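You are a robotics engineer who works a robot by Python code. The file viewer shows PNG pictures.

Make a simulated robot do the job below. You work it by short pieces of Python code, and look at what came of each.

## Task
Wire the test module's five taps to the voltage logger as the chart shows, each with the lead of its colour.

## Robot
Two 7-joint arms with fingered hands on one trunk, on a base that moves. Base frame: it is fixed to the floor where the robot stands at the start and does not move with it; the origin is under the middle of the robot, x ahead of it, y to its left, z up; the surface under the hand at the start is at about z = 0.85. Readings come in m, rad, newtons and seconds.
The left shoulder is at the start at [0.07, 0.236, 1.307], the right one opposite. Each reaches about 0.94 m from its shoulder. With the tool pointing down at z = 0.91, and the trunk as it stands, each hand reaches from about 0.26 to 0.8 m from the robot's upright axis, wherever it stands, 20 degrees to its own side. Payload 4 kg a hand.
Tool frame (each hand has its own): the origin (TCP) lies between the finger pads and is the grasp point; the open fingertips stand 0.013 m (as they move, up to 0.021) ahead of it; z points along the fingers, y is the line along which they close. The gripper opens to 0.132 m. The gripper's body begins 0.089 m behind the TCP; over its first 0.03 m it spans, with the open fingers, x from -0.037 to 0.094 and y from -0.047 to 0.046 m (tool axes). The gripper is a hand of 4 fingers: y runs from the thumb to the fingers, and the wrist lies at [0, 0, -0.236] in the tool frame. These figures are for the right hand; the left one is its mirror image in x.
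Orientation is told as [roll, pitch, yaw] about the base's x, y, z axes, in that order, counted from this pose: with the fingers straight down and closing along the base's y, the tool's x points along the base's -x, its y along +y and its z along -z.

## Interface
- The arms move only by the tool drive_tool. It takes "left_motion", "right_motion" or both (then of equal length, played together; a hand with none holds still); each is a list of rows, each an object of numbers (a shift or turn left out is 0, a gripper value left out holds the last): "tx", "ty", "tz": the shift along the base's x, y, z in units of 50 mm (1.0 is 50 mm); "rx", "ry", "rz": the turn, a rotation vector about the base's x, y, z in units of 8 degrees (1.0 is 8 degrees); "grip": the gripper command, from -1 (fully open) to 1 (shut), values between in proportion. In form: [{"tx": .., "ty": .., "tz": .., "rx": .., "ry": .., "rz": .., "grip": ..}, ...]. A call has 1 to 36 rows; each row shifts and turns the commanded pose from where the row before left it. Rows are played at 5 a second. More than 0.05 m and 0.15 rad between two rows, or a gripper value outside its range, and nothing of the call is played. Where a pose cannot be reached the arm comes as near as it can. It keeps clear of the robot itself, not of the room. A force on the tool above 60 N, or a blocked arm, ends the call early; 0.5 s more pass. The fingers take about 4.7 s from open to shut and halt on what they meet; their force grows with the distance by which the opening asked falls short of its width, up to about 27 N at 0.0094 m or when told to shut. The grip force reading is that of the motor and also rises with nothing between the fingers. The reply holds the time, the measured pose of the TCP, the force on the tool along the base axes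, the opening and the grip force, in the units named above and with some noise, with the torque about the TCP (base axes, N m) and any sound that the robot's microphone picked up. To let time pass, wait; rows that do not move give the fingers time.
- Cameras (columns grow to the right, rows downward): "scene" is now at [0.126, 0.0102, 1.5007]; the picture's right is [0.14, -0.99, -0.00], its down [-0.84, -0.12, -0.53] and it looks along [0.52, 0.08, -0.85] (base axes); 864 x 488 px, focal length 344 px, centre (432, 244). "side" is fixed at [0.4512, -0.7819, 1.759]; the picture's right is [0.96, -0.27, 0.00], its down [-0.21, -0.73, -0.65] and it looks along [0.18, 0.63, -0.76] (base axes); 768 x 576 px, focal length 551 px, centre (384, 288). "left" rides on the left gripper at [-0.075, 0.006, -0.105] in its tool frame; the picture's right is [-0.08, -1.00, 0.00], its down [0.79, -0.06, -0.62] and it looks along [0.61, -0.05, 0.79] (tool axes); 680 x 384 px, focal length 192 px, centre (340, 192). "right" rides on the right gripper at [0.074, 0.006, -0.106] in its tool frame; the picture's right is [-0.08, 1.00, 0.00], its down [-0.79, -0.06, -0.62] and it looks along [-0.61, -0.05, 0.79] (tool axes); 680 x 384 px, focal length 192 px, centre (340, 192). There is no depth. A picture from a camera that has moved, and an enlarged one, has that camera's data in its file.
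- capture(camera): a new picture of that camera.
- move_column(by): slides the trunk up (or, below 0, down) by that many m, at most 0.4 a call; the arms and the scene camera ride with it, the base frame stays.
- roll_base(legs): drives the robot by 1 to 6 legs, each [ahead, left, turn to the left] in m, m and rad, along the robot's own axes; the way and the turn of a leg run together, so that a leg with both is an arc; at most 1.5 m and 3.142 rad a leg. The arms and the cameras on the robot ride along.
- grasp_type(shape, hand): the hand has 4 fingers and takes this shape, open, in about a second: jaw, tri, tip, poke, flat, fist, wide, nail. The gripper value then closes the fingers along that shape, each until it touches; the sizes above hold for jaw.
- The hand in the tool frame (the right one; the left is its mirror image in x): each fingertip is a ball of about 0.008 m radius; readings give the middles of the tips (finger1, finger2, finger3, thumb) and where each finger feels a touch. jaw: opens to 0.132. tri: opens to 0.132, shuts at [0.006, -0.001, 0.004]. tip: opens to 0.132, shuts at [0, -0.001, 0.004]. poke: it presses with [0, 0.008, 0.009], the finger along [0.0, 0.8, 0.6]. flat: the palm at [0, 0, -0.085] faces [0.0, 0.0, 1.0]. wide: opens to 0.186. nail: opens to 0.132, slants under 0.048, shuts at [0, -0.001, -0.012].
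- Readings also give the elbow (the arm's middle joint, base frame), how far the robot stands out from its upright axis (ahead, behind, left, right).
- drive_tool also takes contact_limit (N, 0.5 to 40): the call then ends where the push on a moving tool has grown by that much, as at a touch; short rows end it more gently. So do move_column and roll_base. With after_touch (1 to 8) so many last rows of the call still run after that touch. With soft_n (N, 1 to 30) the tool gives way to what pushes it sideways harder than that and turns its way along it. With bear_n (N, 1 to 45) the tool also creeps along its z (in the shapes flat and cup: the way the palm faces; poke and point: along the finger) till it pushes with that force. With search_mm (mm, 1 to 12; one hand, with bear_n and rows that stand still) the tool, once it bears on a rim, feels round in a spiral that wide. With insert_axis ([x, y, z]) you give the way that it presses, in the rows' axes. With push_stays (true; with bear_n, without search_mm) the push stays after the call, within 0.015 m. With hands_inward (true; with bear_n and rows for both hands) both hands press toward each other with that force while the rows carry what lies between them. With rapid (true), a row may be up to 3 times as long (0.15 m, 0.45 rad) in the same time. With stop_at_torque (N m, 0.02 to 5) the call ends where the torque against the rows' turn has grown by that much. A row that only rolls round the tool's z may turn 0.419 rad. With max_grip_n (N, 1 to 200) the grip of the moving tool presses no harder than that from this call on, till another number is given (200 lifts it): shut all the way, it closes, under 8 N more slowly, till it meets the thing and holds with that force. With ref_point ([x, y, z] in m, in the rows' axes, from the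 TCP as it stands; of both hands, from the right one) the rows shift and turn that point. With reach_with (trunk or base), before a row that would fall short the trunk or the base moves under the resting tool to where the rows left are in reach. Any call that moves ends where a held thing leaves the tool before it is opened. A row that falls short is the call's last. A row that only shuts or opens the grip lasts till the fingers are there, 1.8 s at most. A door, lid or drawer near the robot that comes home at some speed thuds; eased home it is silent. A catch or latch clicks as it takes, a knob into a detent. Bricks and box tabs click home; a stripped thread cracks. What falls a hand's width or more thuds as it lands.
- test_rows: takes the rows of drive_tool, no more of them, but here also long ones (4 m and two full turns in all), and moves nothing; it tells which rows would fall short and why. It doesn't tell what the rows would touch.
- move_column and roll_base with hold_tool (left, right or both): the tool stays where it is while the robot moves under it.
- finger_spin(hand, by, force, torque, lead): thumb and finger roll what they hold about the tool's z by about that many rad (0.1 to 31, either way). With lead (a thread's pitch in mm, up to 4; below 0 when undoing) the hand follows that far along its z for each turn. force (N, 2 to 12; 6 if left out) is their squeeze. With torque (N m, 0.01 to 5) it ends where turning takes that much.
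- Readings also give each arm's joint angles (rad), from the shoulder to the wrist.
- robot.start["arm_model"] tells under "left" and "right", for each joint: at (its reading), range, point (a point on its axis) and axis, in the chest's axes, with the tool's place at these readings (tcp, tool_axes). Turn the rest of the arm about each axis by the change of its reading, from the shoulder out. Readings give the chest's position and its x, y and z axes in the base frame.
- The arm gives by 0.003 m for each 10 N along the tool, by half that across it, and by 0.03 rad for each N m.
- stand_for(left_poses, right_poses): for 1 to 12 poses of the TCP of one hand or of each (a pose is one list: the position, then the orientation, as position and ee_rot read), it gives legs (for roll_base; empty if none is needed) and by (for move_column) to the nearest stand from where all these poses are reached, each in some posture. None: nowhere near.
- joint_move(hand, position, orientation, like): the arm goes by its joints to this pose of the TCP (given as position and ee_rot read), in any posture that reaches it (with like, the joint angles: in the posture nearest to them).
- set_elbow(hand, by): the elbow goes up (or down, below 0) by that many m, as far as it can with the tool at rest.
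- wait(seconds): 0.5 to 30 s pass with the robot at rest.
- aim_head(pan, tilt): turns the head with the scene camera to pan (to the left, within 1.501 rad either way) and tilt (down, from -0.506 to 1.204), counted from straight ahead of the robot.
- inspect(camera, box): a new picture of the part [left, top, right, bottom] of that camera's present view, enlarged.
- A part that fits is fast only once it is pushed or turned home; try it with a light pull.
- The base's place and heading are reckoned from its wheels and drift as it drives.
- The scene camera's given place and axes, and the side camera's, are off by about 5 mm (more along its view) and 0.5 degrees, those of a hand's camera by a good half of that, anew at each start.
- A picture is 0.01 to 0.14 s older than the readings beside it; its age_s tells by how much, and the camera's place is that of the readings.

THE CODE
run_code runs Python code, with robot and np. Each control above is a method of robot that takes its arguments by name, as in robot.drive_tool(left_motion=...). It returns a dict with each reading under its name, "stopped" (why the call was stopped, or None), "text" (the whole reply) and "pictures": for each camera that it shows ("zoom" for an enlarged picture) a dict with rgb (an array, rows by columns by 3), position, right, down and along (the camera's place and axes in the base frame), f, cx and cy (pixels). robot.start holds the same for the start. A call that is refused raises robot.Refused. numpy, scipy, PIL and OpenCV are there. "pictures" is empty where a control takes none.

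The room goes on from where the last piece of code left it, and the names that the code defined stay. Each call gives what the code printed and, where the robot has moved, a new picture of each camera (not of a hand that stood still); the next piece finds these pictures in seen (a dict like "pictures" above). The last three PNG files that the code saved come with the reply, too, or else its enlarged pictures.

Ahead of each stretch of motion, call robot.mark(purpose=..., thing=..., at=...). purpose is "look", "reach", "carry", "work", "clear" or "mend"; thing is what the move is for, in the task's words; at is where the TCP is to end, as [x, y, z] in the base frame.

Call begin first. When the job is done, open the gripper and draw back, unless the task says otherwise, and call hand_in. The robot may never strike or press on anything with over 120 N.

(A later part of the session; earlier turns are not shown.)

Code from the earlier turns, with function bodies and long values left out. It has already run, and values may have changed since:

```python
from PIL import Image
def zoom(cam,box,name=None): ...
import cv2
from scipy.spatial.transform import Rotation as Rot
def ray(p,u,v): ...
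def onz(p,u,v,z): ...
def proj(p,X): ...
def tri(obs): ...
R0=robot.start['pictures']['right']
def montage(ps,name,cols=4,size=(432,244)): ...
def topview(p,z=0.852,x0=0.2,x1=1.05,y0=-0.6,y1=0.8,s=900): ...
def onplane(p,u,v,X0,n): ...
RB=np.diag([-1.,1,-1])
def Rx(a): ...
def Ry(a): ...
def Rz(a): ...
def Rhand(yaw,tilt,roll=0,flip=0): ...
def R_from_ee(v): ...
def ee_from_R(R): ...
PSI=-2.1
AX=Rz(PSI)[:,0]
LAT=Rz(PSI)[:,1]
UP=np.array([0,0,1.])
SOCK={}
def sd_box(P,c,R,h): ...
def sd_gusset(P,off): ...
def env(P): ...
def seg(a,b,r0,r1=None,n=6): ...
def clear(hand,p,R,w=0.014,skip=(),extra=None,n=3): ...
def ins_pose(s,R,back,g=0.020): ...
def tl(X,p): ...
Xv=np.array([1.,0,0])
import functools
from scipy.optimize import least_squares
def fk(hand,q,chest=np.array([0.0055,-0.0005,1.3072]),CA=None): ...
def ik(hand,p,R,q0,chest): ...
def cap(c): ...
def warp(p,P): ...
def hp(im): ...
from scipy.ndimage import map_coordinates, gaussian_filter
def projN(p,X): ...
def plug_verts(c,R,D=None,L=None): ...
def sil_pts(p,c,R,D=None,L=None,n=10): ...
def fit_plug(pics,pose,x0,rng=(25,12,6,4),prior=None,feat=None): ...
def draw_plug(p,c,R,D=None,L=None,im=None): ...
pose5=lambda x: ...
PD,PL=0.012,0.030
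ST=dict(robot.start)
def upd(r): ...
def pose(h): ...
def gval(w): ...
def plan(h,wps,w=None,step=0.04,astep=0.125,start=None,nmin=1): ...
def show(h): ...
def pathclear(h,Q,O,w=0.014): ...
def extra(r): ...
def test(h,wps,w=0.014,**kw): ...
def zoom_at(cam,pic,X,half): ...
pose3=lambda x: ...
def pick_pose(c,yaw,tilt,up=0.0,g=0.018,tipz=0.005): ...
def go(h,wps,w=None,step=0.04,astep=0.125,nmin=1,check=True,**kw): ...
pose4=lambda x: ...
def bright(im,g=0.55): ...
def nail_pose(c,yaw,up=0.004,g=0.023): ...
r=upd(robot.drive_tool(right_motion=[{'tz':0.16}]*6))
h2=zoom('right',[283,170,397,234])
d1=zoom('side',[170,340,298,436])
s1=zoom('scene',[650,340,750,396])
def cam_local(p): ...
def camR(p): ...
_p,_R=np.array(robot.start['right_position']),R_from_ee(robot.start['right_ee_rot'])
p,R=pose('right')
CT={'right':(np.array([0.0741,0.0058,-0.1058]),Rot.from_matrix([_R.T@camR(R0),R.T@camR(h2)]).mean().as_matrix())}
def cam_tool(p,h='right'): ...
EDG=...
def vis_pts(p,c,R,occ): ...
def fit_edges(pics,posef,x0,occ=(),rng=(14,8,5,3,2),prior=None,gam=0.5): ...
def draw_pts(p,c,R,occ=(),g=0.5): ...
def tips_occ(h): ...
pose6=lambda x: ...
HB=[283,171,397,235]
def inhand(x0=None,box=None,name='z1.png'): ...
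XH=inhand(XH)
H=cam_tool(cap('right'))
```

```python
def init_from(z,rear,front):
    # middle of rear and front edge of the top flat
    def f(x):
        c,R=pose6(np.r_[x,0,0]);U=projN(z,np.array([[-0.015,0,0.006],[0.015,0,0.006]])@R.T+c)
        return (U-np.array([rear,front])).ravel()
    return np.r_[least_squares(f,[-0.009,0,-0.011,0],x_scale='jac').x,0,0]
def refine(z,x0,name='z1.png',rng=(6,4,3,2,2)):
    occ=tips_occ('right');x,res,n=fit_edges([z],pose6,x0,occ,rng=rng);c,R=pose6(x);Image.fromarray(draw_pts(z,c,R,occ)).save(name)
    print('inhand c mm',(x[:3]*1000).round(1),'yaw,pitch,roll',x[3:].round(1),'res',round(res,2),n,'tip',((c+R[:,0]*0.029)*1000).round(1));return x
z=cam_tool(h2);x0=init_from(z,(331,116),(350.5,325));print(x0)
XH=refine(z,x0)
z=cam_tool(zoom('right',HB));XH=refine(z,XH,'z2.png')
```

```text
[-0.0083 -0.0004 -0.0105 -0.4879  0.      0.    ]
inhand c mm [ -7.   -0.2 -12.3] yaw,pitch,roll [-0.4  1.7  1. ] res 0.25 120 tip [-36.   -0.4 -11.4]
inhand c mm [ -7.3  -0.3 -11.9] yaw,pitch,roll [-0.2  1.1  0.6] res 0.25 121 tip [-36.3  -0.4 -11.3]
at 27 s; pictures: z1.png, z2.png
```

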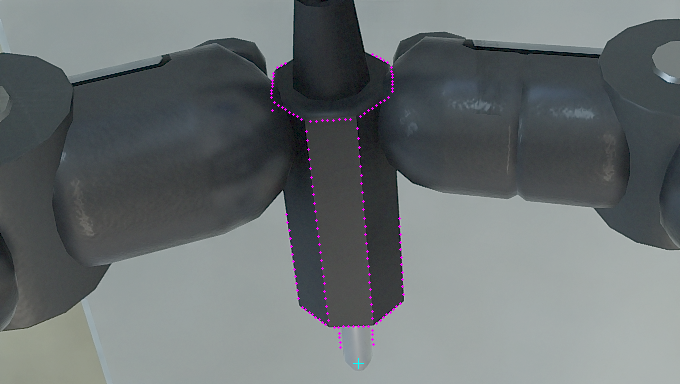

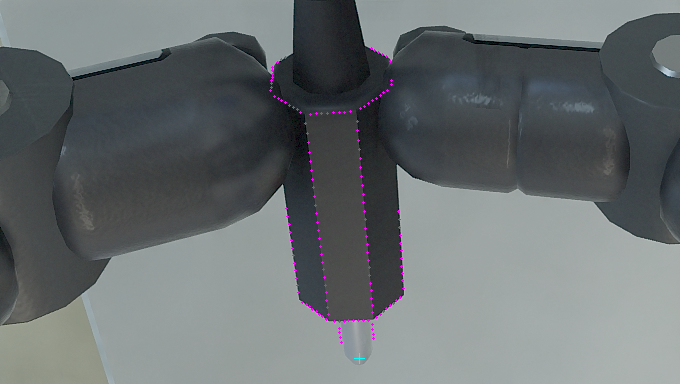

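```python
@functools.lru_cache(None)
def hand_parts(hand,w=0.012):
    o=(w-0.012)/2
    d={'finger':seg([0,0.012+o,-0.0117],[0,0.034+o,-0.017],0.008,0.009,4)+seg([0,0.034+o,-0.017],[0,0.053+o*.6,-0.044],0.009,0.0105,4)+seg([0,0.053+o*.6,-0.044],[0,0.031,-0.086],0.0105),
       'thumb':seg([0,-0.0155-o,-0.0123],[0,-0.037-o,-0.017],0.010,0.0115,4)+seg([0,-0.037-o,-0.017],[0,-0.058-o*.6,-0.045],0.0115,0.013,4)+seg([0,-0.058-o*.6,-0.045],[0,-0.035,-0.086],0.013),
       'spare':sum([seg([s*0.023,ty,tz],[s*0.023,0.031,-0.086],0.008,0.011,12) for s in(1,-1) for ty,tz in[(0.102,-0.011),(0.089,-0.001)]],[]),
       'body':[(sx*0.016,sy*0.025,z,0.022) for sx in(-1,1) for sy in (-1,0,1) for z in (-0.105,-0.13)],
       'cam':[(0.082,0.005,-0.120,0.018)]+seg([0.04,0,-0.12],[0.07,0.005,-0.122],0.007,n=4),
       'box':seg([-0.048,-0.004,-0.113],[-0.048,-0.004,-0.133],0.012,n=3),
       'wrist':seg([0,0,-0.155],[0,0,-0.2],0.032,n=3)+[(0,0,-0.236,0.041)]}
    out={}
    for k,v in d.items():
        v=np.array(v,float)
        if hand=='left': v[:,0]*=-1
        out[k]=v
    return out
CT0=CT['right'];CT['right']=(CT0[0]+np.array([-0.0025,-0.001,0.003]),CT0[1])
XH[:3]+=[-0.0025,-0.001,0.003]
def plug_target(S,xh,roll,gap):
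    c,Rp=pose6(np.r_[xh[:5],0]);R=Rz(PSI)@Rx(roll)@Rp.T
    return S-AX*gap-R@(c+Rp[:,0]*0.029),R
for s in '1-B':
  for ro in (10,20,25,30,35,40,45):
    print(s,ro,clear('right',*plug_target(SOCK[s],XH,ro,0.003),0.012,n=2),clear('right',*plug_target(SOCK[s],XH,ro,-0.005),0.012,n=3))
pt,Rt=plug_target(SOCK['1'],XH,25,0.02)
wp=[([0.40,-0.16,0.98],Rhand(-60,0,5)),(pt+[-0.04,-0.02,0.03],Rt),(pt,Rt)]
rows,Q,O=plan('right',wp,step=0.035);print(pathclear('right',Q,O))
r=go('right',wp,step=0.035);print(r['right_fingertips'])
z=cam_tool(zoom('right',HB));XH=refine(z,XH,'z2.png')
```

```text
1 10 [(9.8, 'spare', 'logger'), (11.2, 'spare', 'module')] [(1.9, 'spare', 'logger'), (3.2, 'spare', 'module'), (9.4, 'body', 'logger')]
1 20 [(9.9, 'spare', 'logger'), (10.0, 'body', 'logger')] [(1.9, 'spare', 'logger'), (3.4, 'body', 'logger'), (4.7, 'spare', 'module')]
1 25 [(7.7, 'body', 'logger'), (10.0, 'spare', 'logger')] [(0.5, 'body', 'logger'), (2.0, 'spare', 'logger'), (6.7, 'spare', 'module')]
1 30 [(6.1, 'body', 'logger'), (10.0, 'spare', 'logger')] [(-1.7, 'body', 'logger'), (2.0, 'spare', 'logger'), (9.8, 'spare', 'module')]
1 35 [(5.5, 'body', 'logger'), (6.4, 'box', 'logger')] [(-2.5, 'body', 'logger'), (2.1, 'spare', 'logger'), (6.4, 'box', 'logger')]
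1 40 [(0.7, 'box', 'logger'), (5.5, 'body', 'logger')] [(-2.5, 'body', 'logger'), (0.7, 'box', 'logger'), (2.2, 'spare', 'logger')]
1 45 [(-5.7, 'box', 'logger'), (5.5, 'body', 'logger')] [(-5.7, 'box', 'logger'), (-2.5, 'body', 'logger'), (2.3, 'spare', 'logger')]
- 10 [(-1.4, 'cam', 'gusset'), (-0.1, 'cam', 'board')] [(0.8, 'cam', 'gusset'), (1.7, 'spare', 'module'), (6.6, 'cam', 'board')]
- 20 [(-19.3, 'cam', 'gusset'), (6.5, 'cam', 'board')] [(-17.1, 'cam', 'gusset'), (1.6, 'body', 'module'), (1.8, 'spare', 'module')]
- 25 [(-14.0, 'cam', 'gusset'), (6.7, 'body', 'module')] [(-16.3, 'cam', 'gusset'), (-0.8, 'body', 'module'), (1.8, 'spare', 'module')]
- 30 [(-5.7, 'cam', 'gusset'), (5.6, 'body', 'module')] [(-7.8, 'cam', 'gusset'), (-2.3, 'body', 'module'), (2.0, 'spare', 'module')]
- 35 [(2.3, 'cam', 'gusset'), (3.4, 'box', 'module')] [(-2.5, 'body', 'module'), (0.2, 'cam', 'gusset'), (2.0, 'spare', 'module')]
- 40 [(-2.3, 'box', 'module'), (5.5, 'body', 'module')] [(-2.5, 'body', 'module'), (-2.3, 'box', 'module'), (2.0, 'spare', 'module')]
- 45 [(-8.7, 'box', 'module'), (5.5, 'body', 'module')] [(-8.7, 'box', 'module'), (-2.5, 'body', 'module'), (2.1, 'spare', 'module')]
B 10 [(-6.0, 'cam', 'gusset'), (8.7, 'cam', 'board')] [(-7.3, 'cam', 'gusset'), (1.7, 'spare', 'module'), (7.2, 'body', 'module')]
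B 20 [(8.6, 'body', 'module'), (9.8, 'spare', 'module')] [(1.6, 'body', 'module'), (1.8, 'spare', 'module'), (10.9, 'cam', 'gusset')]
B 25 [(6.7, 'body', 'module'), (9.8, 'spare', 'module')] [(-0.8, 'body', 'module'), (1.8, 'spare', 'module'), (12.9, 'box', 'module')]
B 30 [(5.6, 'body', 'module'), (8.5, 'box', 'module')] [(-2.3, 'body', 'module'), (2.0, 'spare', 'module'), (8.5, 'box', 'module')]
B 35 [(3.4, 'box', 'module'), (5.5, 'body', 'module')] [(-2.5, 'body', 'module'), (2.0, 'spare', 'module'), (3.4, 'box', 'module')]
B 40 [(-2.3, 'box', 'module'), (5.5, 'body', 'module')] [(-2.5, 'body', 'module'), (-2.3, 'box', 'module'), (2.0, 'spare', 'module')]
B 45 [(-8.7, 'box', 'module'), (5.5, 'body', 'module')] [(-8.7, 'box', 'module'), (-2.5, 'body', 'module'), (2.1, 'spare', 'module')]
((18.7, 'box', 'logger'), 17)
  * right_touch [None, [-0.0003, 0.0049, -0.0108], None, [-0.0001, -0.0067, -0.0113]]
  * right joints allow a turn about the tool's z of [2.269, -4.189]
right pos [0.6145, 0.0467, 0.8935] rot [0.441, -0.022, -0.045] F [0.2, -0.1, 0.6] w 0.007 fF 4.9 q [1.539, 0.571, -1.943, 1.386, -0.817, 0.297, 0.941] stopped None t 31.2
  err mm [ 1.2 -0.3  0.2] deg [ 0.26 -0.16 -0.22]
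[[0.0231, 0.0883, -0.001], [-0.0001, 0.011, -0.0117], [-0.0233, 0.0926, -0.0021], [0.0001, -0.0155, -0.0123]]
inhand c mm [-9.2 -1.2 -9.4] yaw,pitch,roll [-0.1  2.   0.5] res 0.24 96 tip [-38.2  -1.3  -8.4]
at 31 s; pictures: scene, right, side, z2.png
```

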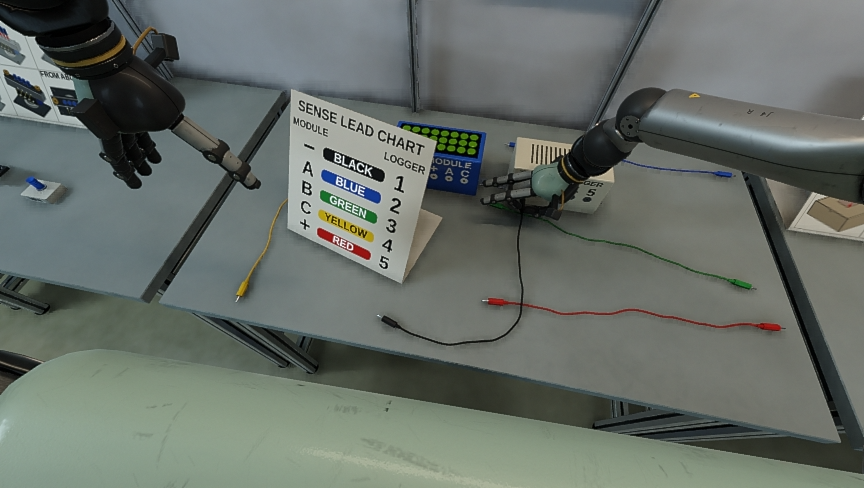

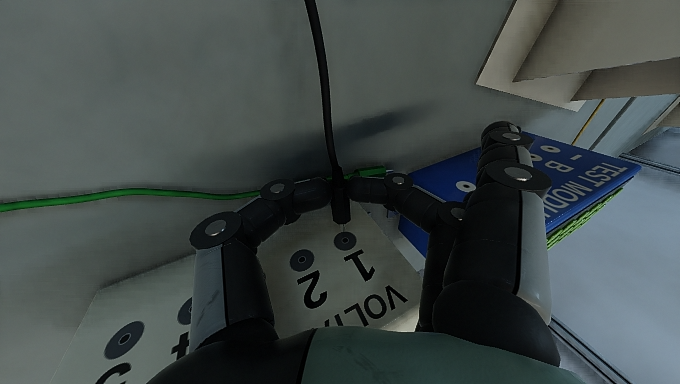

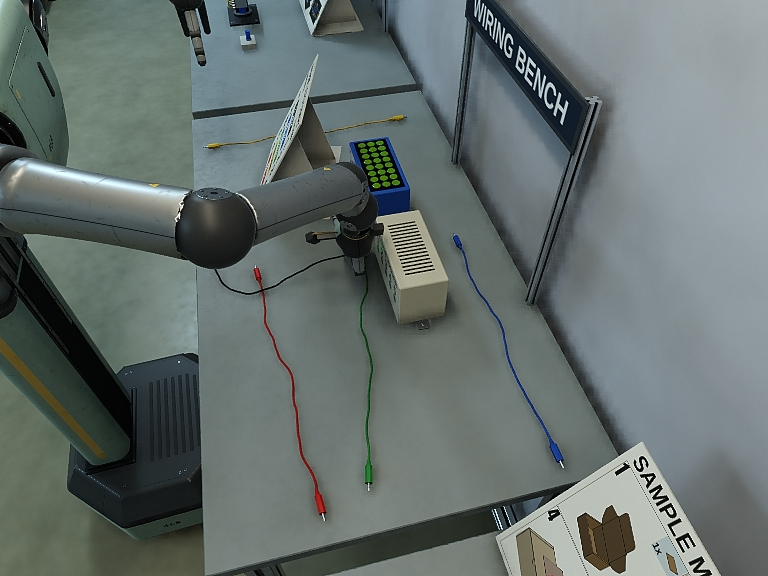

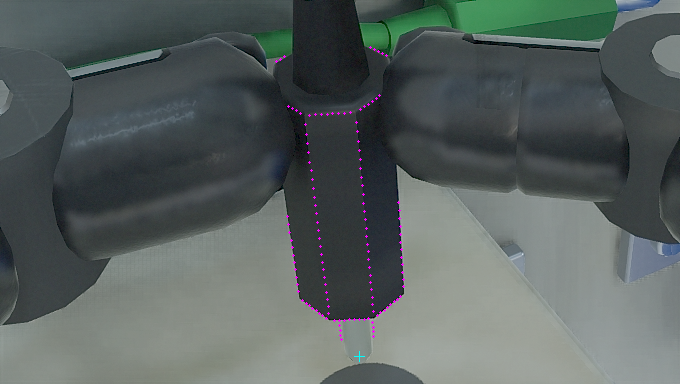

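```python
def cam_world(z,h='right',pr=None):
    p,R=pr or pose(h);t,C=CT[h];q=dict(z);W=R@C;q.update(position=p+R@t,right=W[:,0],down=W[:,1],along=W[:,2]);return q
def zoom_px(cam,u,v,hw=57,hh=32,W=680,H=384):
    u=int(round(np.clip(u,hw,W-hw)));v=int(round(np.clip(v,hh,H-hh)));return zoom(cam,[u-hw,v-hh,u+hw,v+hh])
def fit_ring(z,X0,rad=0.009,rng=(14,8,4,2),free_r=True,mask=None):
    im=gaussian_filter(z['rgb'].astype(float)**0.5,(1,1,0));a=np.linspace(0,2*np.pi,90,endpoint=False)
    x=np.array([0,0,rad]);circ=lambda x,a:X0+LAT*x[0]+UP*x[1]+(x[2] if free_r else rad)*(np.cos(a)[:,None]*LAT+np.sin(a)[:,None]*UP)
    for rg in rng:
        U=projN(z,circ(x,a));t=projN(z,circ(x,a+1e-3))-U;t/=np.linalg.norm(t,axis=1)[:,None];N=np.stack([t[:,1],-t[:,0]],1)
        ts=np.arange(-rg,rg+.1,.25);Q=U[:,None]+N[:,None]*ts[None,:,None]
        prof=np.stack([map_coordinates(im[...,k],[Q[...,1]-.5,Q[...,0]-.5],order=3,mode='nearest',prefilter=False) for k in range(3)],-1)
        g=np.linalg.norm(np.gradient(prof,axis=1),axis=2);j=g.argmax(1);ok=(j>0)&(j<len(ts)-1)&(g.max(1)>0.3*np.median(g.max(1)))
        if mask is not None: ok&=mask(U)
        E=Q[np.arange(len(j)),j]
        so=least_squares(lambda x:((projN(z,circ(x,a))-E)*N).sum(1)[ok],x,loss='cauchy',f_scale=max(.5,rg/4),x_scale=1e-3);x=so.x
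    X=X0+LAT*x[0]+UP*x[1];out=bright(z['rgb'],0.6)
    for u in projN(z,circ(x,a))[ok]: cv2.circle(out,(int(u[0]),int(u[1])),1,(255,0,255),-1)
    return X,x[2],float(np.median(np.abs(so.fun))),out
OBS=[];outs=[];ZZ={}
for k,uv in {'1':(345,241),'2':(302,261),'5':(125,340),'-':(551,149),'B':(533,159),'C':(467,187)}.items():
    z=cam_world(zoom_px('right',*uv));X0=onplane(cam_world(seen['right']),*uv,SOCK[k],AX)
    X,rad,res,out=fit_ring(z,X0);outs.append({'rgb':out});ZZ[k]=(z,proj(z,X),rad);OBS.append((k,pose('right'),z,proj(z,X)))
    print(k,X,((X-SOCK[k])*1000).round(1),round(rad*1000,3),round(res,2))
montage(outs,'z1.png',2,(680,384))
def f(x):
    L=Rz(x[3])[:,1];return np.concatenate([proj(ZZ[k][0],x[:3]-(L+UP*x[4])*0.036*(int(k)-1))-ZZ[k][1] for k in '125'])
so=least_squares(f,np.r_[SOCK['1'],PSI,0],x_scale='jac');print(so.x,so.fun)
so=least_squares(lambda x:f(np.r_[x[:3],PSI,x[3]]),np.r_[SOCK['1'],0],x_scale='jac');print(so.x,so.fun)
gz=cam_world(zoom('right',[460,0,680,124]));Image.fromarray(bright(gz['rgb'],0.7)).save('z2.png')
d1=zoom('side',[300,190,428,286]);Image.fromarray(bright(d1['rgb'],0.6)).save('z3.png')
```

```text
1 [0.6717 0.042  0.8968] [ 0.1  2.1 -4.2] 9.379 0.0
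2 [0.6704 0.0049 0.8969] [ 0.   0.9 -4.1] 9.368 0.23
5 [ 0.6663 -0.1062  0.8971] [-0.1 -2.3 -3.9] 9.332 0.25
- [0.6823 0.3323 0.8964] [ 0.5 13.3 -4.6] 9.414 0.24
B [0.6809 0.2947 0.8964] [ 0.4 11.7 -4.6] 9.511 0.02
C [0.6768 0.1827 0.8967] [ 0.3  7.6 -4.3] 9.425 0.12
[ 0.6676  0.041   0.8996 -1.995  -0.0003] [-0.006  -0.0134  0.0075  0.0167 -0.0015 -0.0033]
[ 0.6679  0.0411  0.8995 -0.0014] [-0.1976  0.1062  0.2514 -0.0729 -0.0526 -0.0205]
at 31 s; pictures: z1.png, z2.png, z3.png
```

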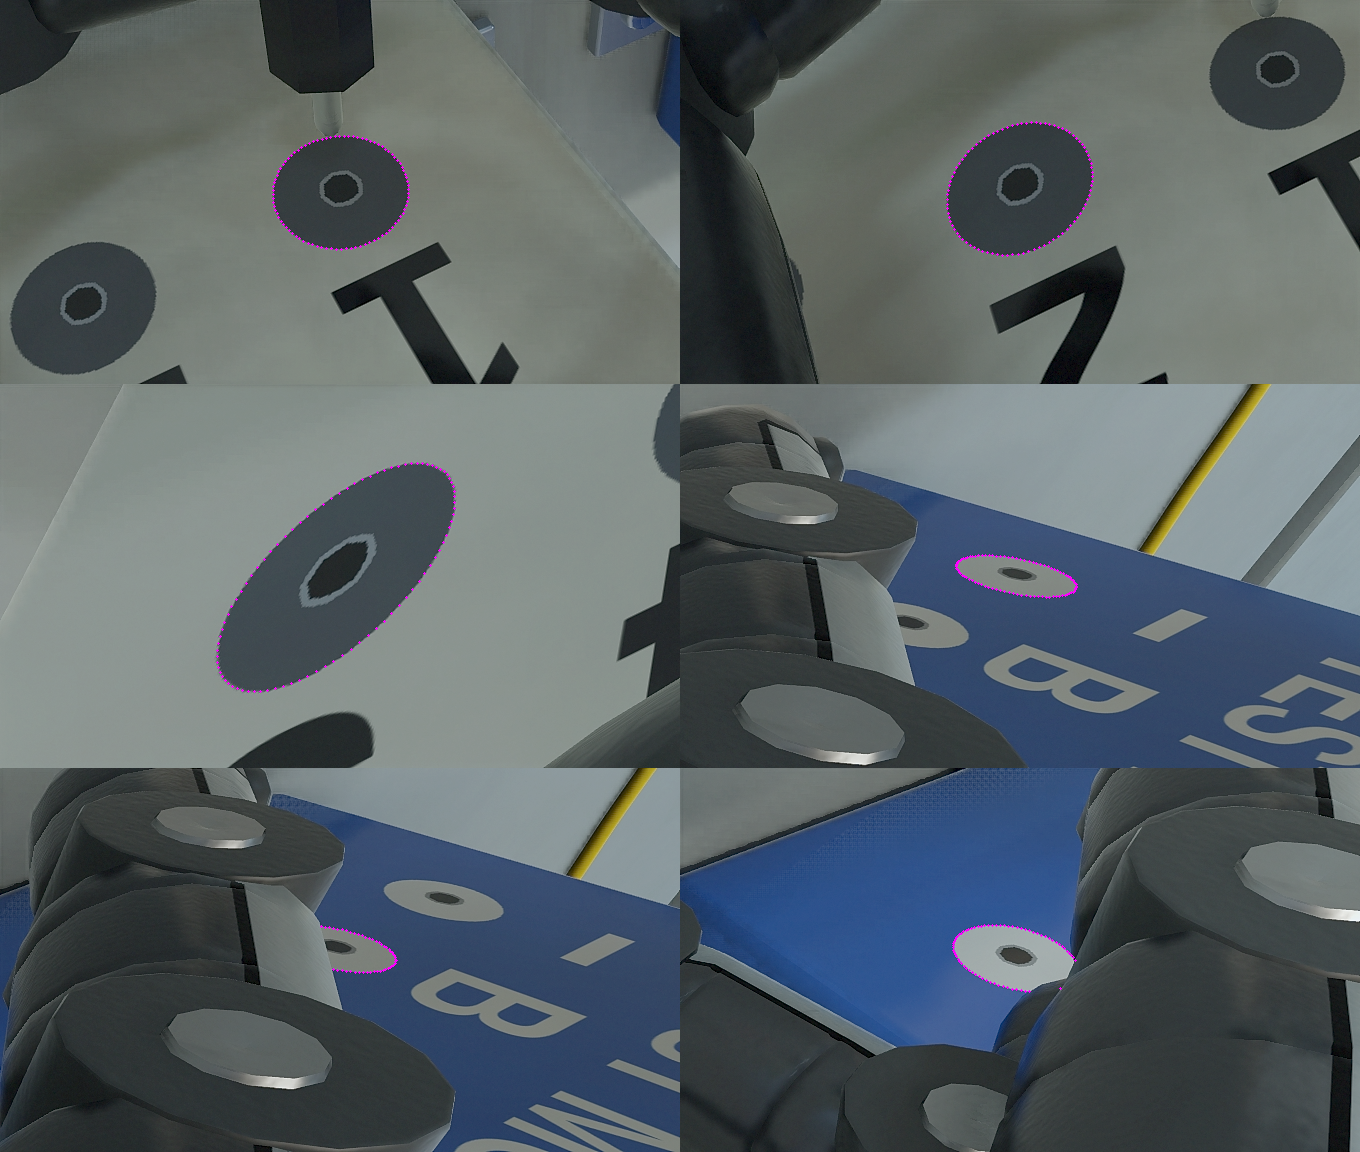

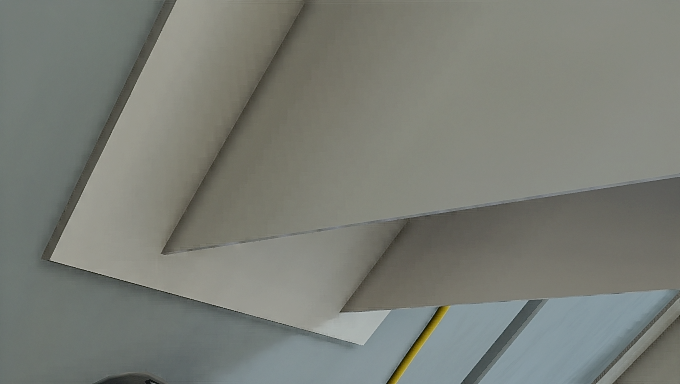

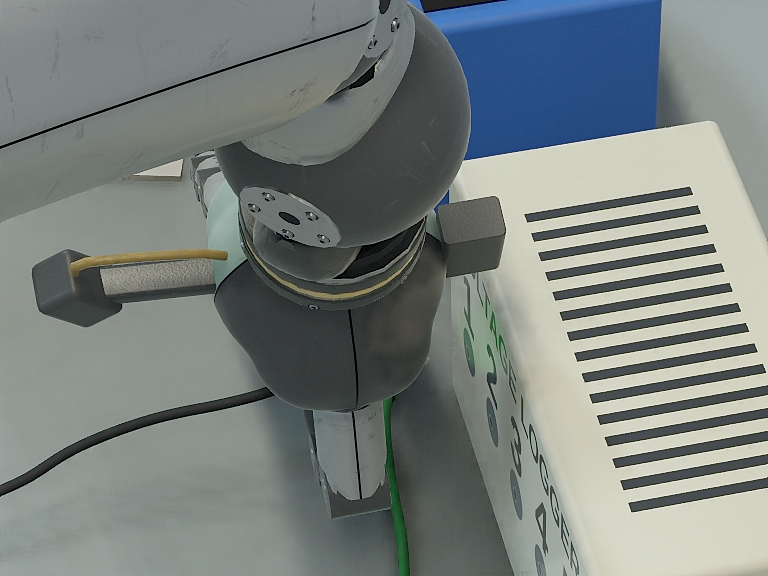

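```python
PSI=-2.0;AX=Rz(PSI)[:,0];LAT=Rz(PSI)[:,1]
S1_=np.array([0.6676,0.041,0.8996])
for i,k in enumerate('12345'): SOCK[k]=S1_-LAT*0.036*i
for k in '-BC':
    X=onplane(ZZ[k][0],*ZZ[k][1],S1_,AX);print(k,X,(X-S1_)@LAT)
print('gusset tip',onz(gz,163,254,0.853),'plate',onz(gz,50,261,0.853))
RR=9.375e-3*((S1_-ZZ['1'][0]['position'])@AX)/((np.array([0.6717,0.042,0.8968])-ZZ['1'][0]['position'])@AX);print(RR)
def tipw(xh):
    p,R=pose('right');c,Rp=pose6(xh);return p+R@(c+Rp[:,0]*0.029),R@Rp[:,0]
def nudge(d,rv=(0,0,0),n=1,h='right',grip=None,pad=0,**kw):
    row=dict(zip(['tx','ty','tz','rx','ry','rz'],map(float,np.r_[np.array(d)/0.05,np.array(rv)/8]/n)))
    if grip is not None: row['grip']=grip
    r=upd(robot.drive_tool(**{h+'_motion':[row]*n+[{}]*pad},**kw));show(h);extra(r);return r
def see_sockets(ks,target,name='z1.png'):
    H=cam_world(cap('right'));outs=[];ob=[]
    c,Rp=pose6(XH);p,R=pose('right')
    for k in ks:
        z=cam_world(zoom_px('right',*proj(H,SOCK[k])))
        ax=projN(z,[p+R@(c+Rp[:,0]*s) for s in np.linspace(-0.015,0.03,46)]);sc=z['f']/((p+R@c-z['position'])@z['along'])
        rad=np.where(np.linspace(-0.015,0.03,46)<=0.015,0.0075,0.003)*sc
        mask=lambda U:(np.linalg.norm(U[:,None]-ax[None],axis=2)>rad).all(1)
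        X,rr,res,out=fit_ring(z,SOCK[k],RR,rng=(30,16,8,4,2),mask=mask);outs.append({'rgb':out});ob.append((k,z,proj(z,X)))
        o=z['position'];print('  ',k,'by ring size',((o+(X-o)*RR/rr-SOCK[k])*1000).round(1),'on plane',((X-SOCK[k])*1000).round(1),round(res,2))
    montage(outs,name,min(2,len(outs)),(680,384))
    so=least_squares(lambda d:np.r_[np.concatenate([proj(z,SOCK[k]+d)-u for k,z,u in ob]),d@AX*30],np.zeros(3),x_scale=1e-3)
    S=SOCK[target]+so.x;t,a=tipw(XH);d=S-t
    print('shift',(so.x*1000).round(1),'res',np.abs(so.fun).max().round(2),'| socket-tip: gap %.1f left %.2f up %.2f'%(d@AX*1e3,d@LAT*1e3,d[2]*1e3),'| plug yaw %.1f pitch-up %.1f'%(np.degrees(a@LAT),np.degrees(a[2])))
    return S,d
pt,Rt=plug_target(SOCK['1'],np.r_[XH[:4],1.3,0],20,0.003)
r=go('right',[(pt,Rt)],step=0.008,astep=0.04)
z=cam_tool(zoom('right',HB));XH=refine(z,XH,'z2.png')
S,d=see_sockets('125','1')
```

```text
- [0.6774 0.3212 0.8995] 0.2803262123684626
B [0.6761 0.285  0.8995] 0.24416534079220653
C [0.6724 0.177  0.8996] 0.13612317595817688
gusset tip [0.6023 0.2742 0.853 ] plate [0.5935 0.2144 0.853 ]
0.009085139399975243
  * right_touch [None, [-0.0002, 0.0048, -0.0115], None, [-0.0007, -0.0072, -0.011]]
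  * right joints allow a turn about the tool's z of [2.269, -4.189]
right pos [0.626, 0.048, 0.892] rot [0.344, -0.016, -0.042] F [0.4, -0.5, 0.0] w 0.007 fF 4.9 q [1.566, 0.48, -1.97, 1.307, -0.888, 0.29, 0.951] stopped None t 32.6
  err mm [-0.8  1.1  1. ] deg [-0.28  0.35 -0.06]
inhand c mm [-9.7 -1.3 -8.9] yaw,pitch,roll [-0.   1.7  0.4] res 0.28 108 tip [-38.7  -1.3  -8. ]
   1 by ring size [-0.4  0.6  0.2] on plane [ 0.   0.7 -0.1] 0.01
   2 by ring size [-0.3  0.6  0.2] on plane [ 0.   0.6 -0. ] 0.25
   5 by ring size [-0.2  0.6  0.3] on plane [0.  0.3 0.1] 0.23
shift [-0.3  0.6  0.2] res 0.49 | socket-tip: gap 3.0 left -0.72 up 0.11 | plug yaw 0.1 pitch-up -0.7
at 33 s; pictures: scene, right, side, z2.png, z1.png
```

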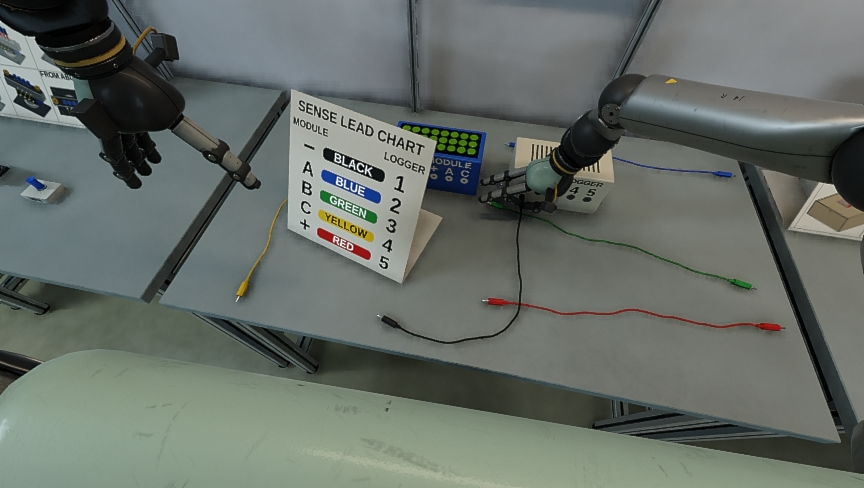

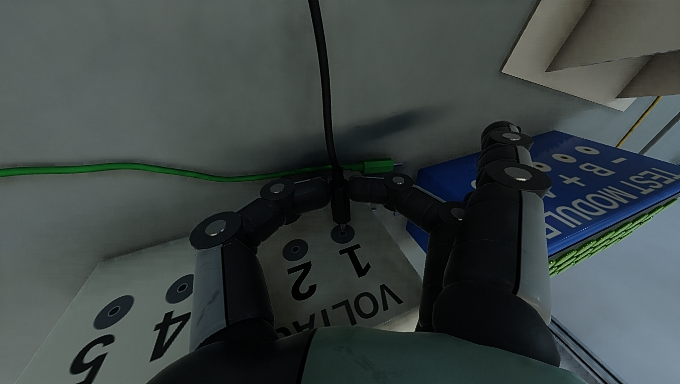

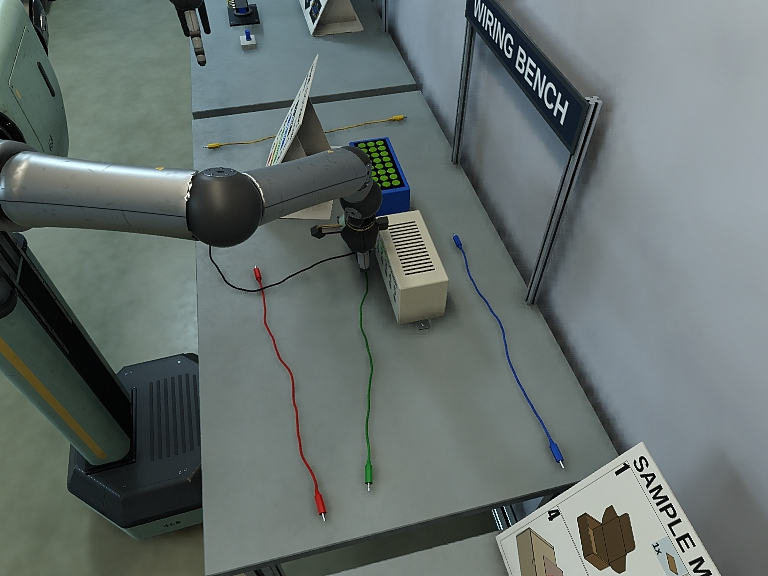

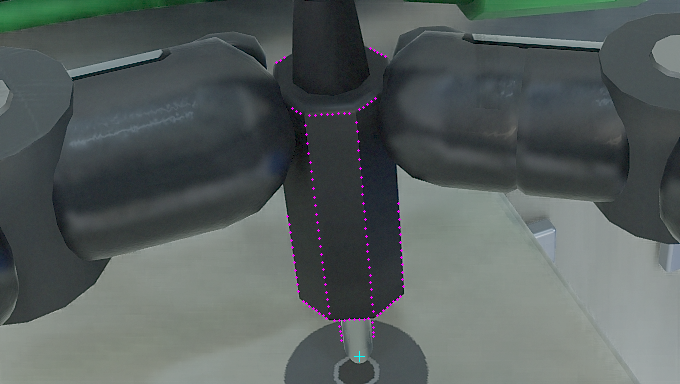

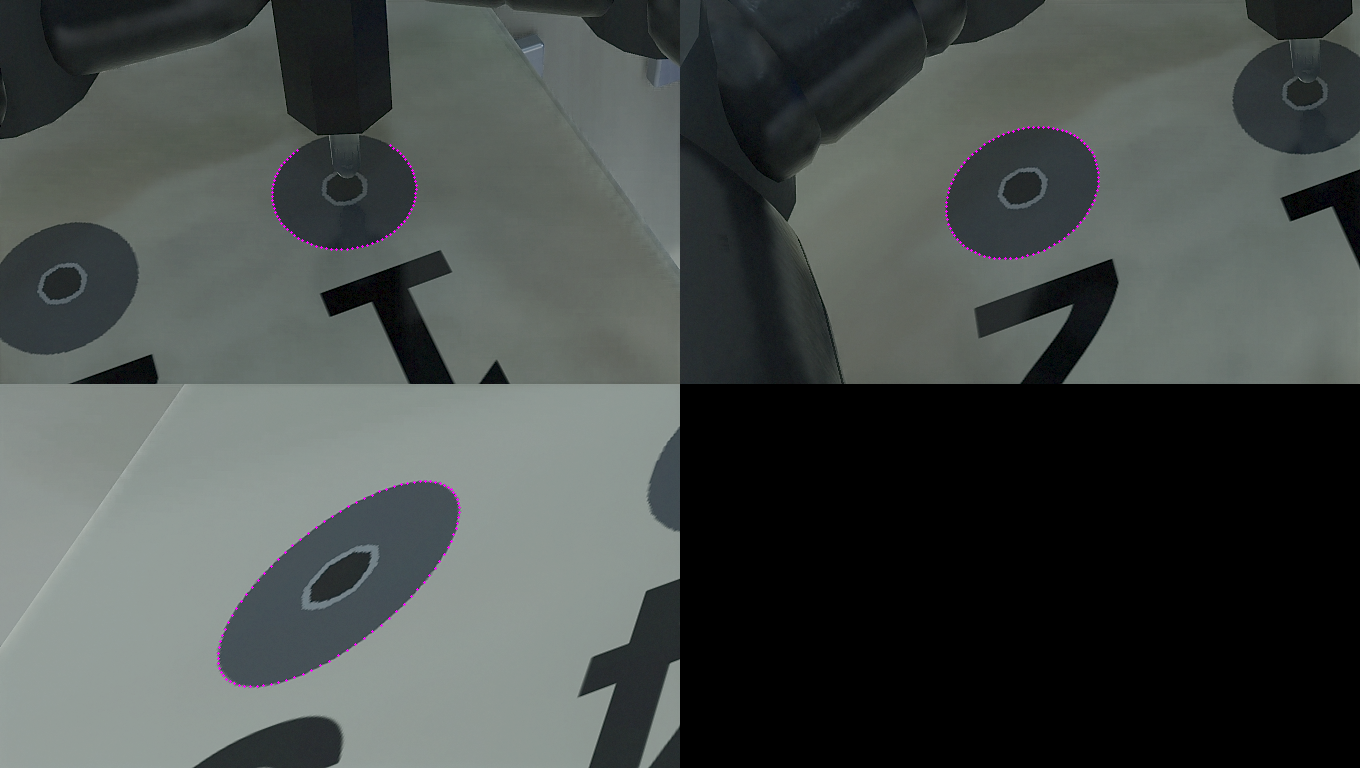

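```python
for i,k in enumerate('CA+B-'): SOCK[k]=S1_+LAT*(0.136+0.036*i)
robot.mark(purpose='work',thing='black lead into logger 1',at=[0.643,0.046,0.892])
def rowd(d,**k): return dict(zip(['tx','ty','tz'],map(float,np.array(d)/0.05)),**k)
rows=[rowd(AX*0.001-LAT*0.0007)]+[rowd(AX*0.001)]*7
r=upd(robot.drive_tool(right_motion=rows,contact_limit=3,max_grip_n=8));show('right');extra(r);print(r['right_torque'],r['right_fingertips'])
z=cam_tool(zoom('right',HB));XH=refine(z,XH,'z2.png',rng=(10,6,4,2,2))
S,d=see_sockets('125','1')
```

```text
right pos [0.6353, 0.0494, 0.8927] rot [0.345, -0.015, -0.045] F [-1.0, 0.2, 0.2] w 0.0072 fF 8.0 q [1.56, 0.459, -1.972, 1.262, -0.89, 0.311, 0.937] stopped stopped in row 8 (right hand): the force on the tool changed by as much as was asked; the commanded pose now lies on the row's line, as far along as the tool got t 35.0
  * right_touch [None, [0.0002, 0.0052, -0.0108], None, [0.0006, -0.0064, -0.011]]
  * right joints allow a turn about the tool's z of [2.443, -4.189]
  * stopped in row 8 (right hand) the force on the tool changed by as much as was asked; the commanded pose now lies on the row's line, as far along as the tool got
[0.0, 0.0, -0.03] [[0.0229, 0.0778, 0.0042], [-0.0003, 0.0098, -0.0109], [-0.023, 0.0822, 0.0017], [0.0001, -0.0146, -0.0133]]
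inhand c mm [-9.1 -1.6 -9.7] yaw,pitch,roll [-1.   1.9  1. ] res 0.25 100 tip [-38.1  -2.1  -8.8]
   1 by ring size [1.1 1.7 1.5] on plane [0.1 1.5 2.4] 0.24
   2 by ring size [0.9 1.8 1.6] on plane [0.1 1.9 2.3] 0.24
   5 by ring size [0.7 1.9 1.6] on plane [0.1 2.6 2.1] 0.34
shift [0.9 1.7 1.5] res 1.12 | socket-tip: gap -4.5 left -0.22 up 0.32 | plug yaw -0.9 pitch-up -1.3
at 35 s; pictures: scene, right, side, z2.png, z1.png
```

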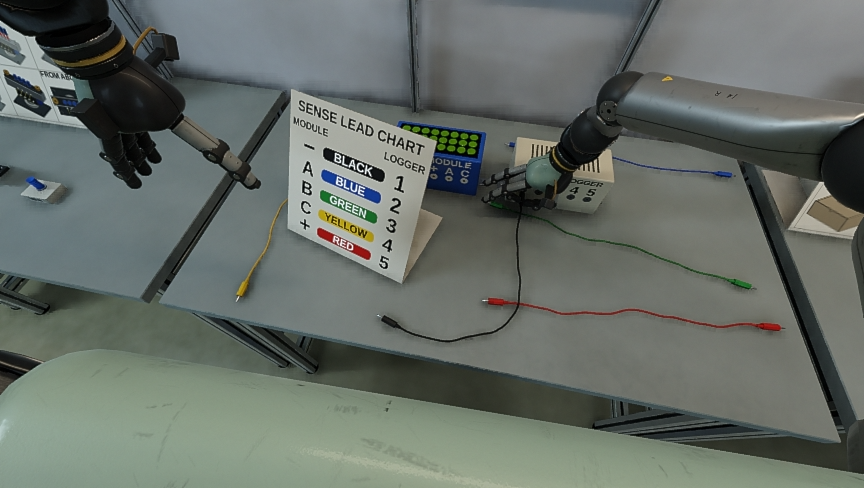

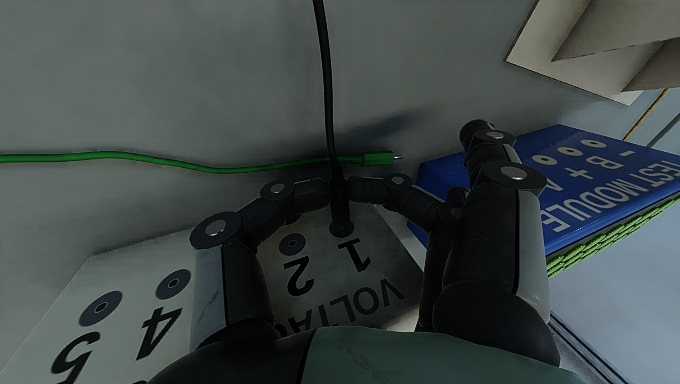

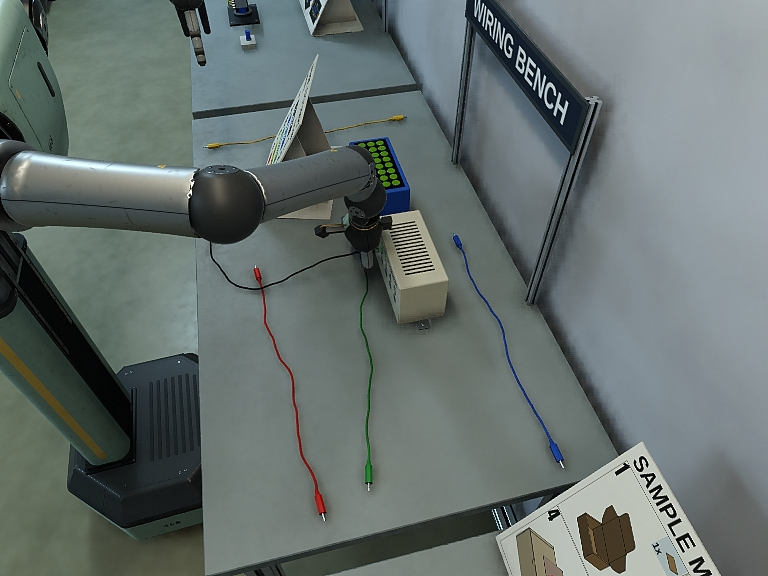

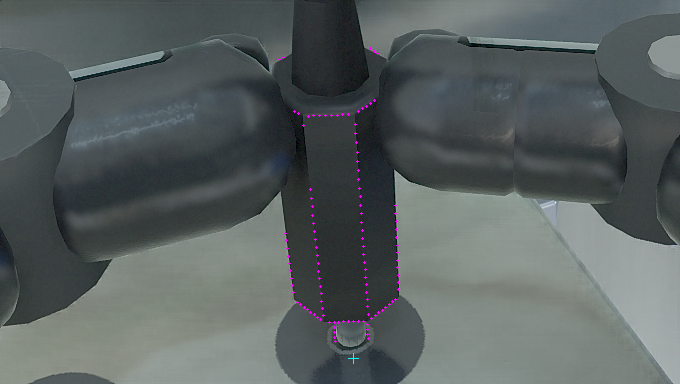

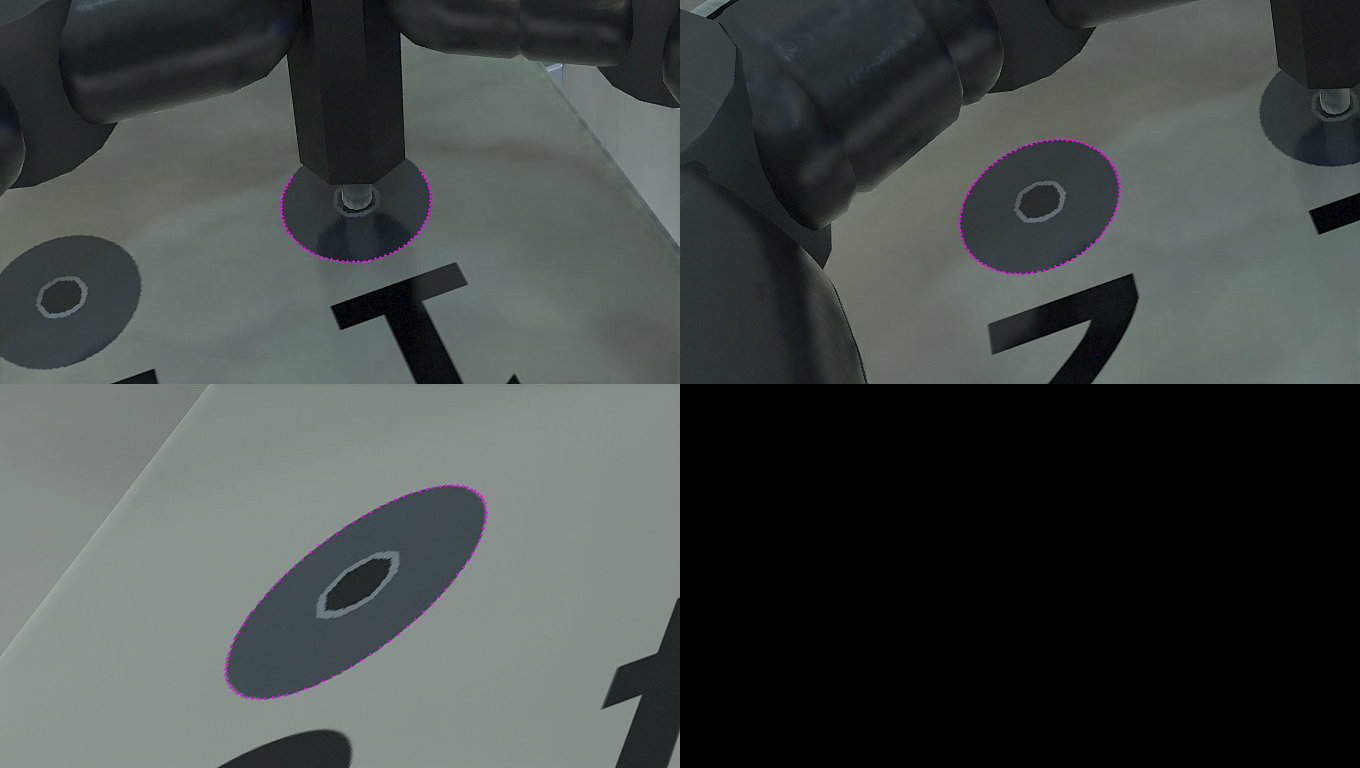

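```python
def pose_cam(z,h='right'):
    t,C=CT0;R=camR(z)@C.T;return z['position']-R@t,R
zz=cap('right');print('tcp by camera data',pose_cam(zz)[0],'reading',pose('right')[0])
r=upd(robot.drive_tool(right_motion=[rowd(AX*0.001)]*4+[{}]*3,contact_limit=7));show('right');extra(r);print(r['right_torque'],r['right_fingertips'])
zz=cap('right');print('tcp by camera data',pose_cam(zz)[0],'reading',pose('right')[0])
z=cam_tool(zoom('right',HB));XH=refine(z,XH,'z2.png',rng=(10,6,4,2,2))
S,d=see_sockets('245','1')
d1=zoom('side',[320,190,416,262]);Image.fromarray(bright(d1['rgb'],0.6)).save('z1.png')
```

```text
tcp by camera data [0.6346 0.0488 0.8923] reading [0.6353 0.0494 0.8927]
right pos [0.6372, 0.0492, 0.8915] rot [0.345, -0.015, -0.045] F [-3.3, -0.2, -0.5] w 0.0072 fF 8.3 q [1.559, 0.447, -1.974, 1.239, -0.892, 0.321, 0.93] stopped None t 36.5
  * left_mean force [0.07, -0.05, -0.22]
  * right_mean force [-3.5, -0.76, -0.08]
  * right_touch [None, [0.0001, 0.0052, -0.0113], None, [0.0004, -0.0086, -0.0122]]
  * right joints allow a turn about the tool's z of [2.443, -4.189]
[0.01, -0.02, -0.06] [[0.0229, 0.0778, 0.0042], [-0.0003, 0.0098, -0.0109], [-0.023, 0.0822, 0.0017], [0.0001, -0.0146, -0.0133]]
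tcp by camera data [0.6379 0.0491 0.8924] reading [0.6372 0.0492 0.8915]
inhand c mm [ -8.9  -1.8 -10.1] yaw,pitch,roll [-2.   0.7  1.2] res 0.24 103 tip [-37.9  -2.8  -9.8]
   2 by ring size [-0.3  0.7  1.1] on plane [0.  0.7 0.8] 0.24
   4 by ring size [-0.4  0.7  1.1] on plane [0.  0.4 0.7] 0.24
   5 by ring size [-0.5  0.7  1.1] on plane [0.  0.1 0.6] 0.31
shift [-0.4  0.7  1.1] res 0.77 | socket-tip: gap -7.5 left -0.09 up 0.37 | plug yaw -2.3 pitch-up -0.4
at 37 s; pictures: scene, right, side, z2.png, z1.png
```

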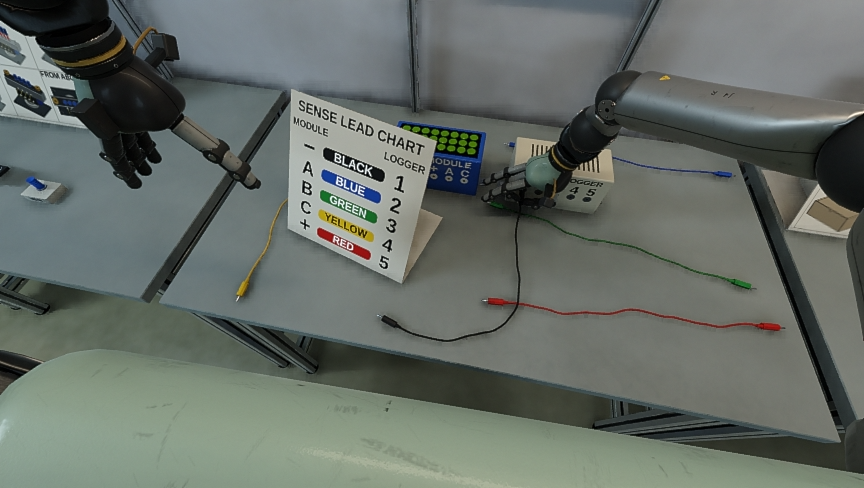

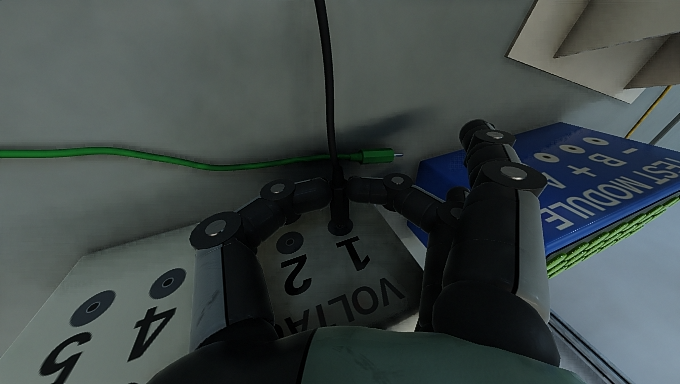

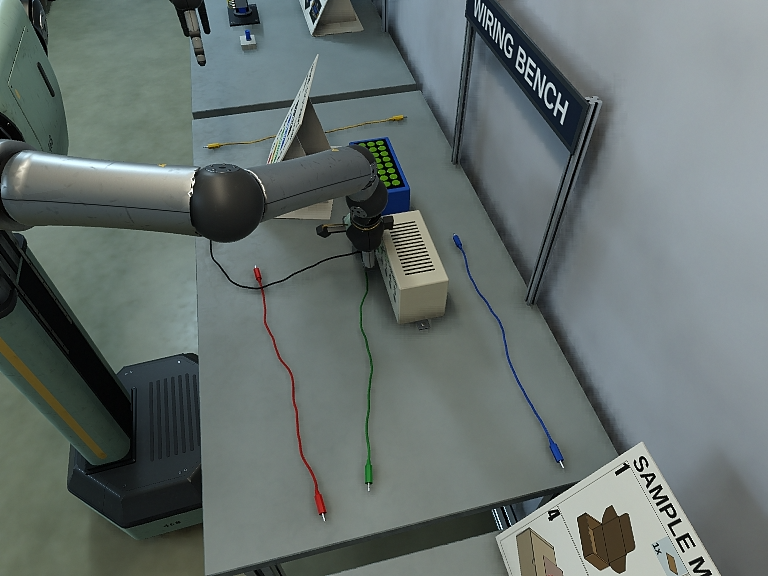

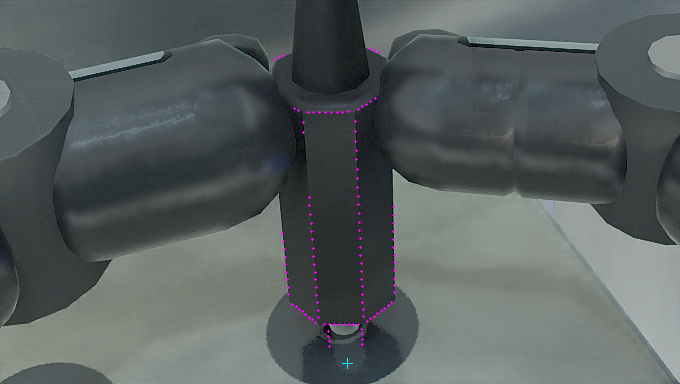

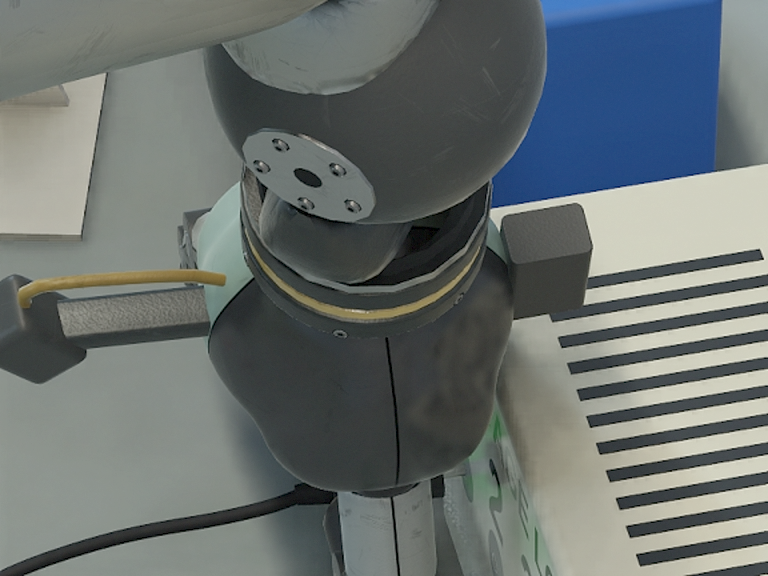

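```python
p,R=pose('right')
rows=[{'grip':gval(0.016)}]+[rowd((-AX*0.013-LAT*0.0008+R[:,2]*0.0025)/3)]*3+[{'grip':1.0},{},{}]
r=upd(robot.drive_tool(right_motion=rows,max_grip_n=8));show('right');extra(r);print(r['right_torque'],r['right_fingertips'])
z=cam_tool(zoom('right',[283,177,397,241]));Image.fromarray(bright(z['rgb'],0.5)).save('z2.png')
d1=zoom('side',[320,210,416,282]);Image.fromarray(bright(d1['rgb'],0.6)).save('z1.png')
```

```text
right pos [0.6259, 0.0498, 0.8893] rot [0.345, -0.015, -0.045] F [0.1, -0.1, 0.3] w 0.0015 fF 3.9 q [1.557, 0.476, -1.963, 1.302, -0.892, 0.284, 0.948] stopped None t 40.4
  * left_mean force [-0.1, -0.21, -0.11]
  * right_mean force [-0.66, -0.08, 0.06]
  * right_touch [None, [-0.0013, 0.0011, -0.01], None, [-0.0022, -0.0057, -0.011]]
  * right joints allow a turn about the tool's z of [2.443, -4.189]
[0.0, -0.02, -0.01] [[0.0236, 0.0908, -0.0012], [0.0003, 0.0074, -0.0107], [-0.0233, 0.0889, -0.002], [-0.0001, -0.0119, -0.0125]]
at 40 s; pictures: scene, right, side, z2.png, z1.png
```

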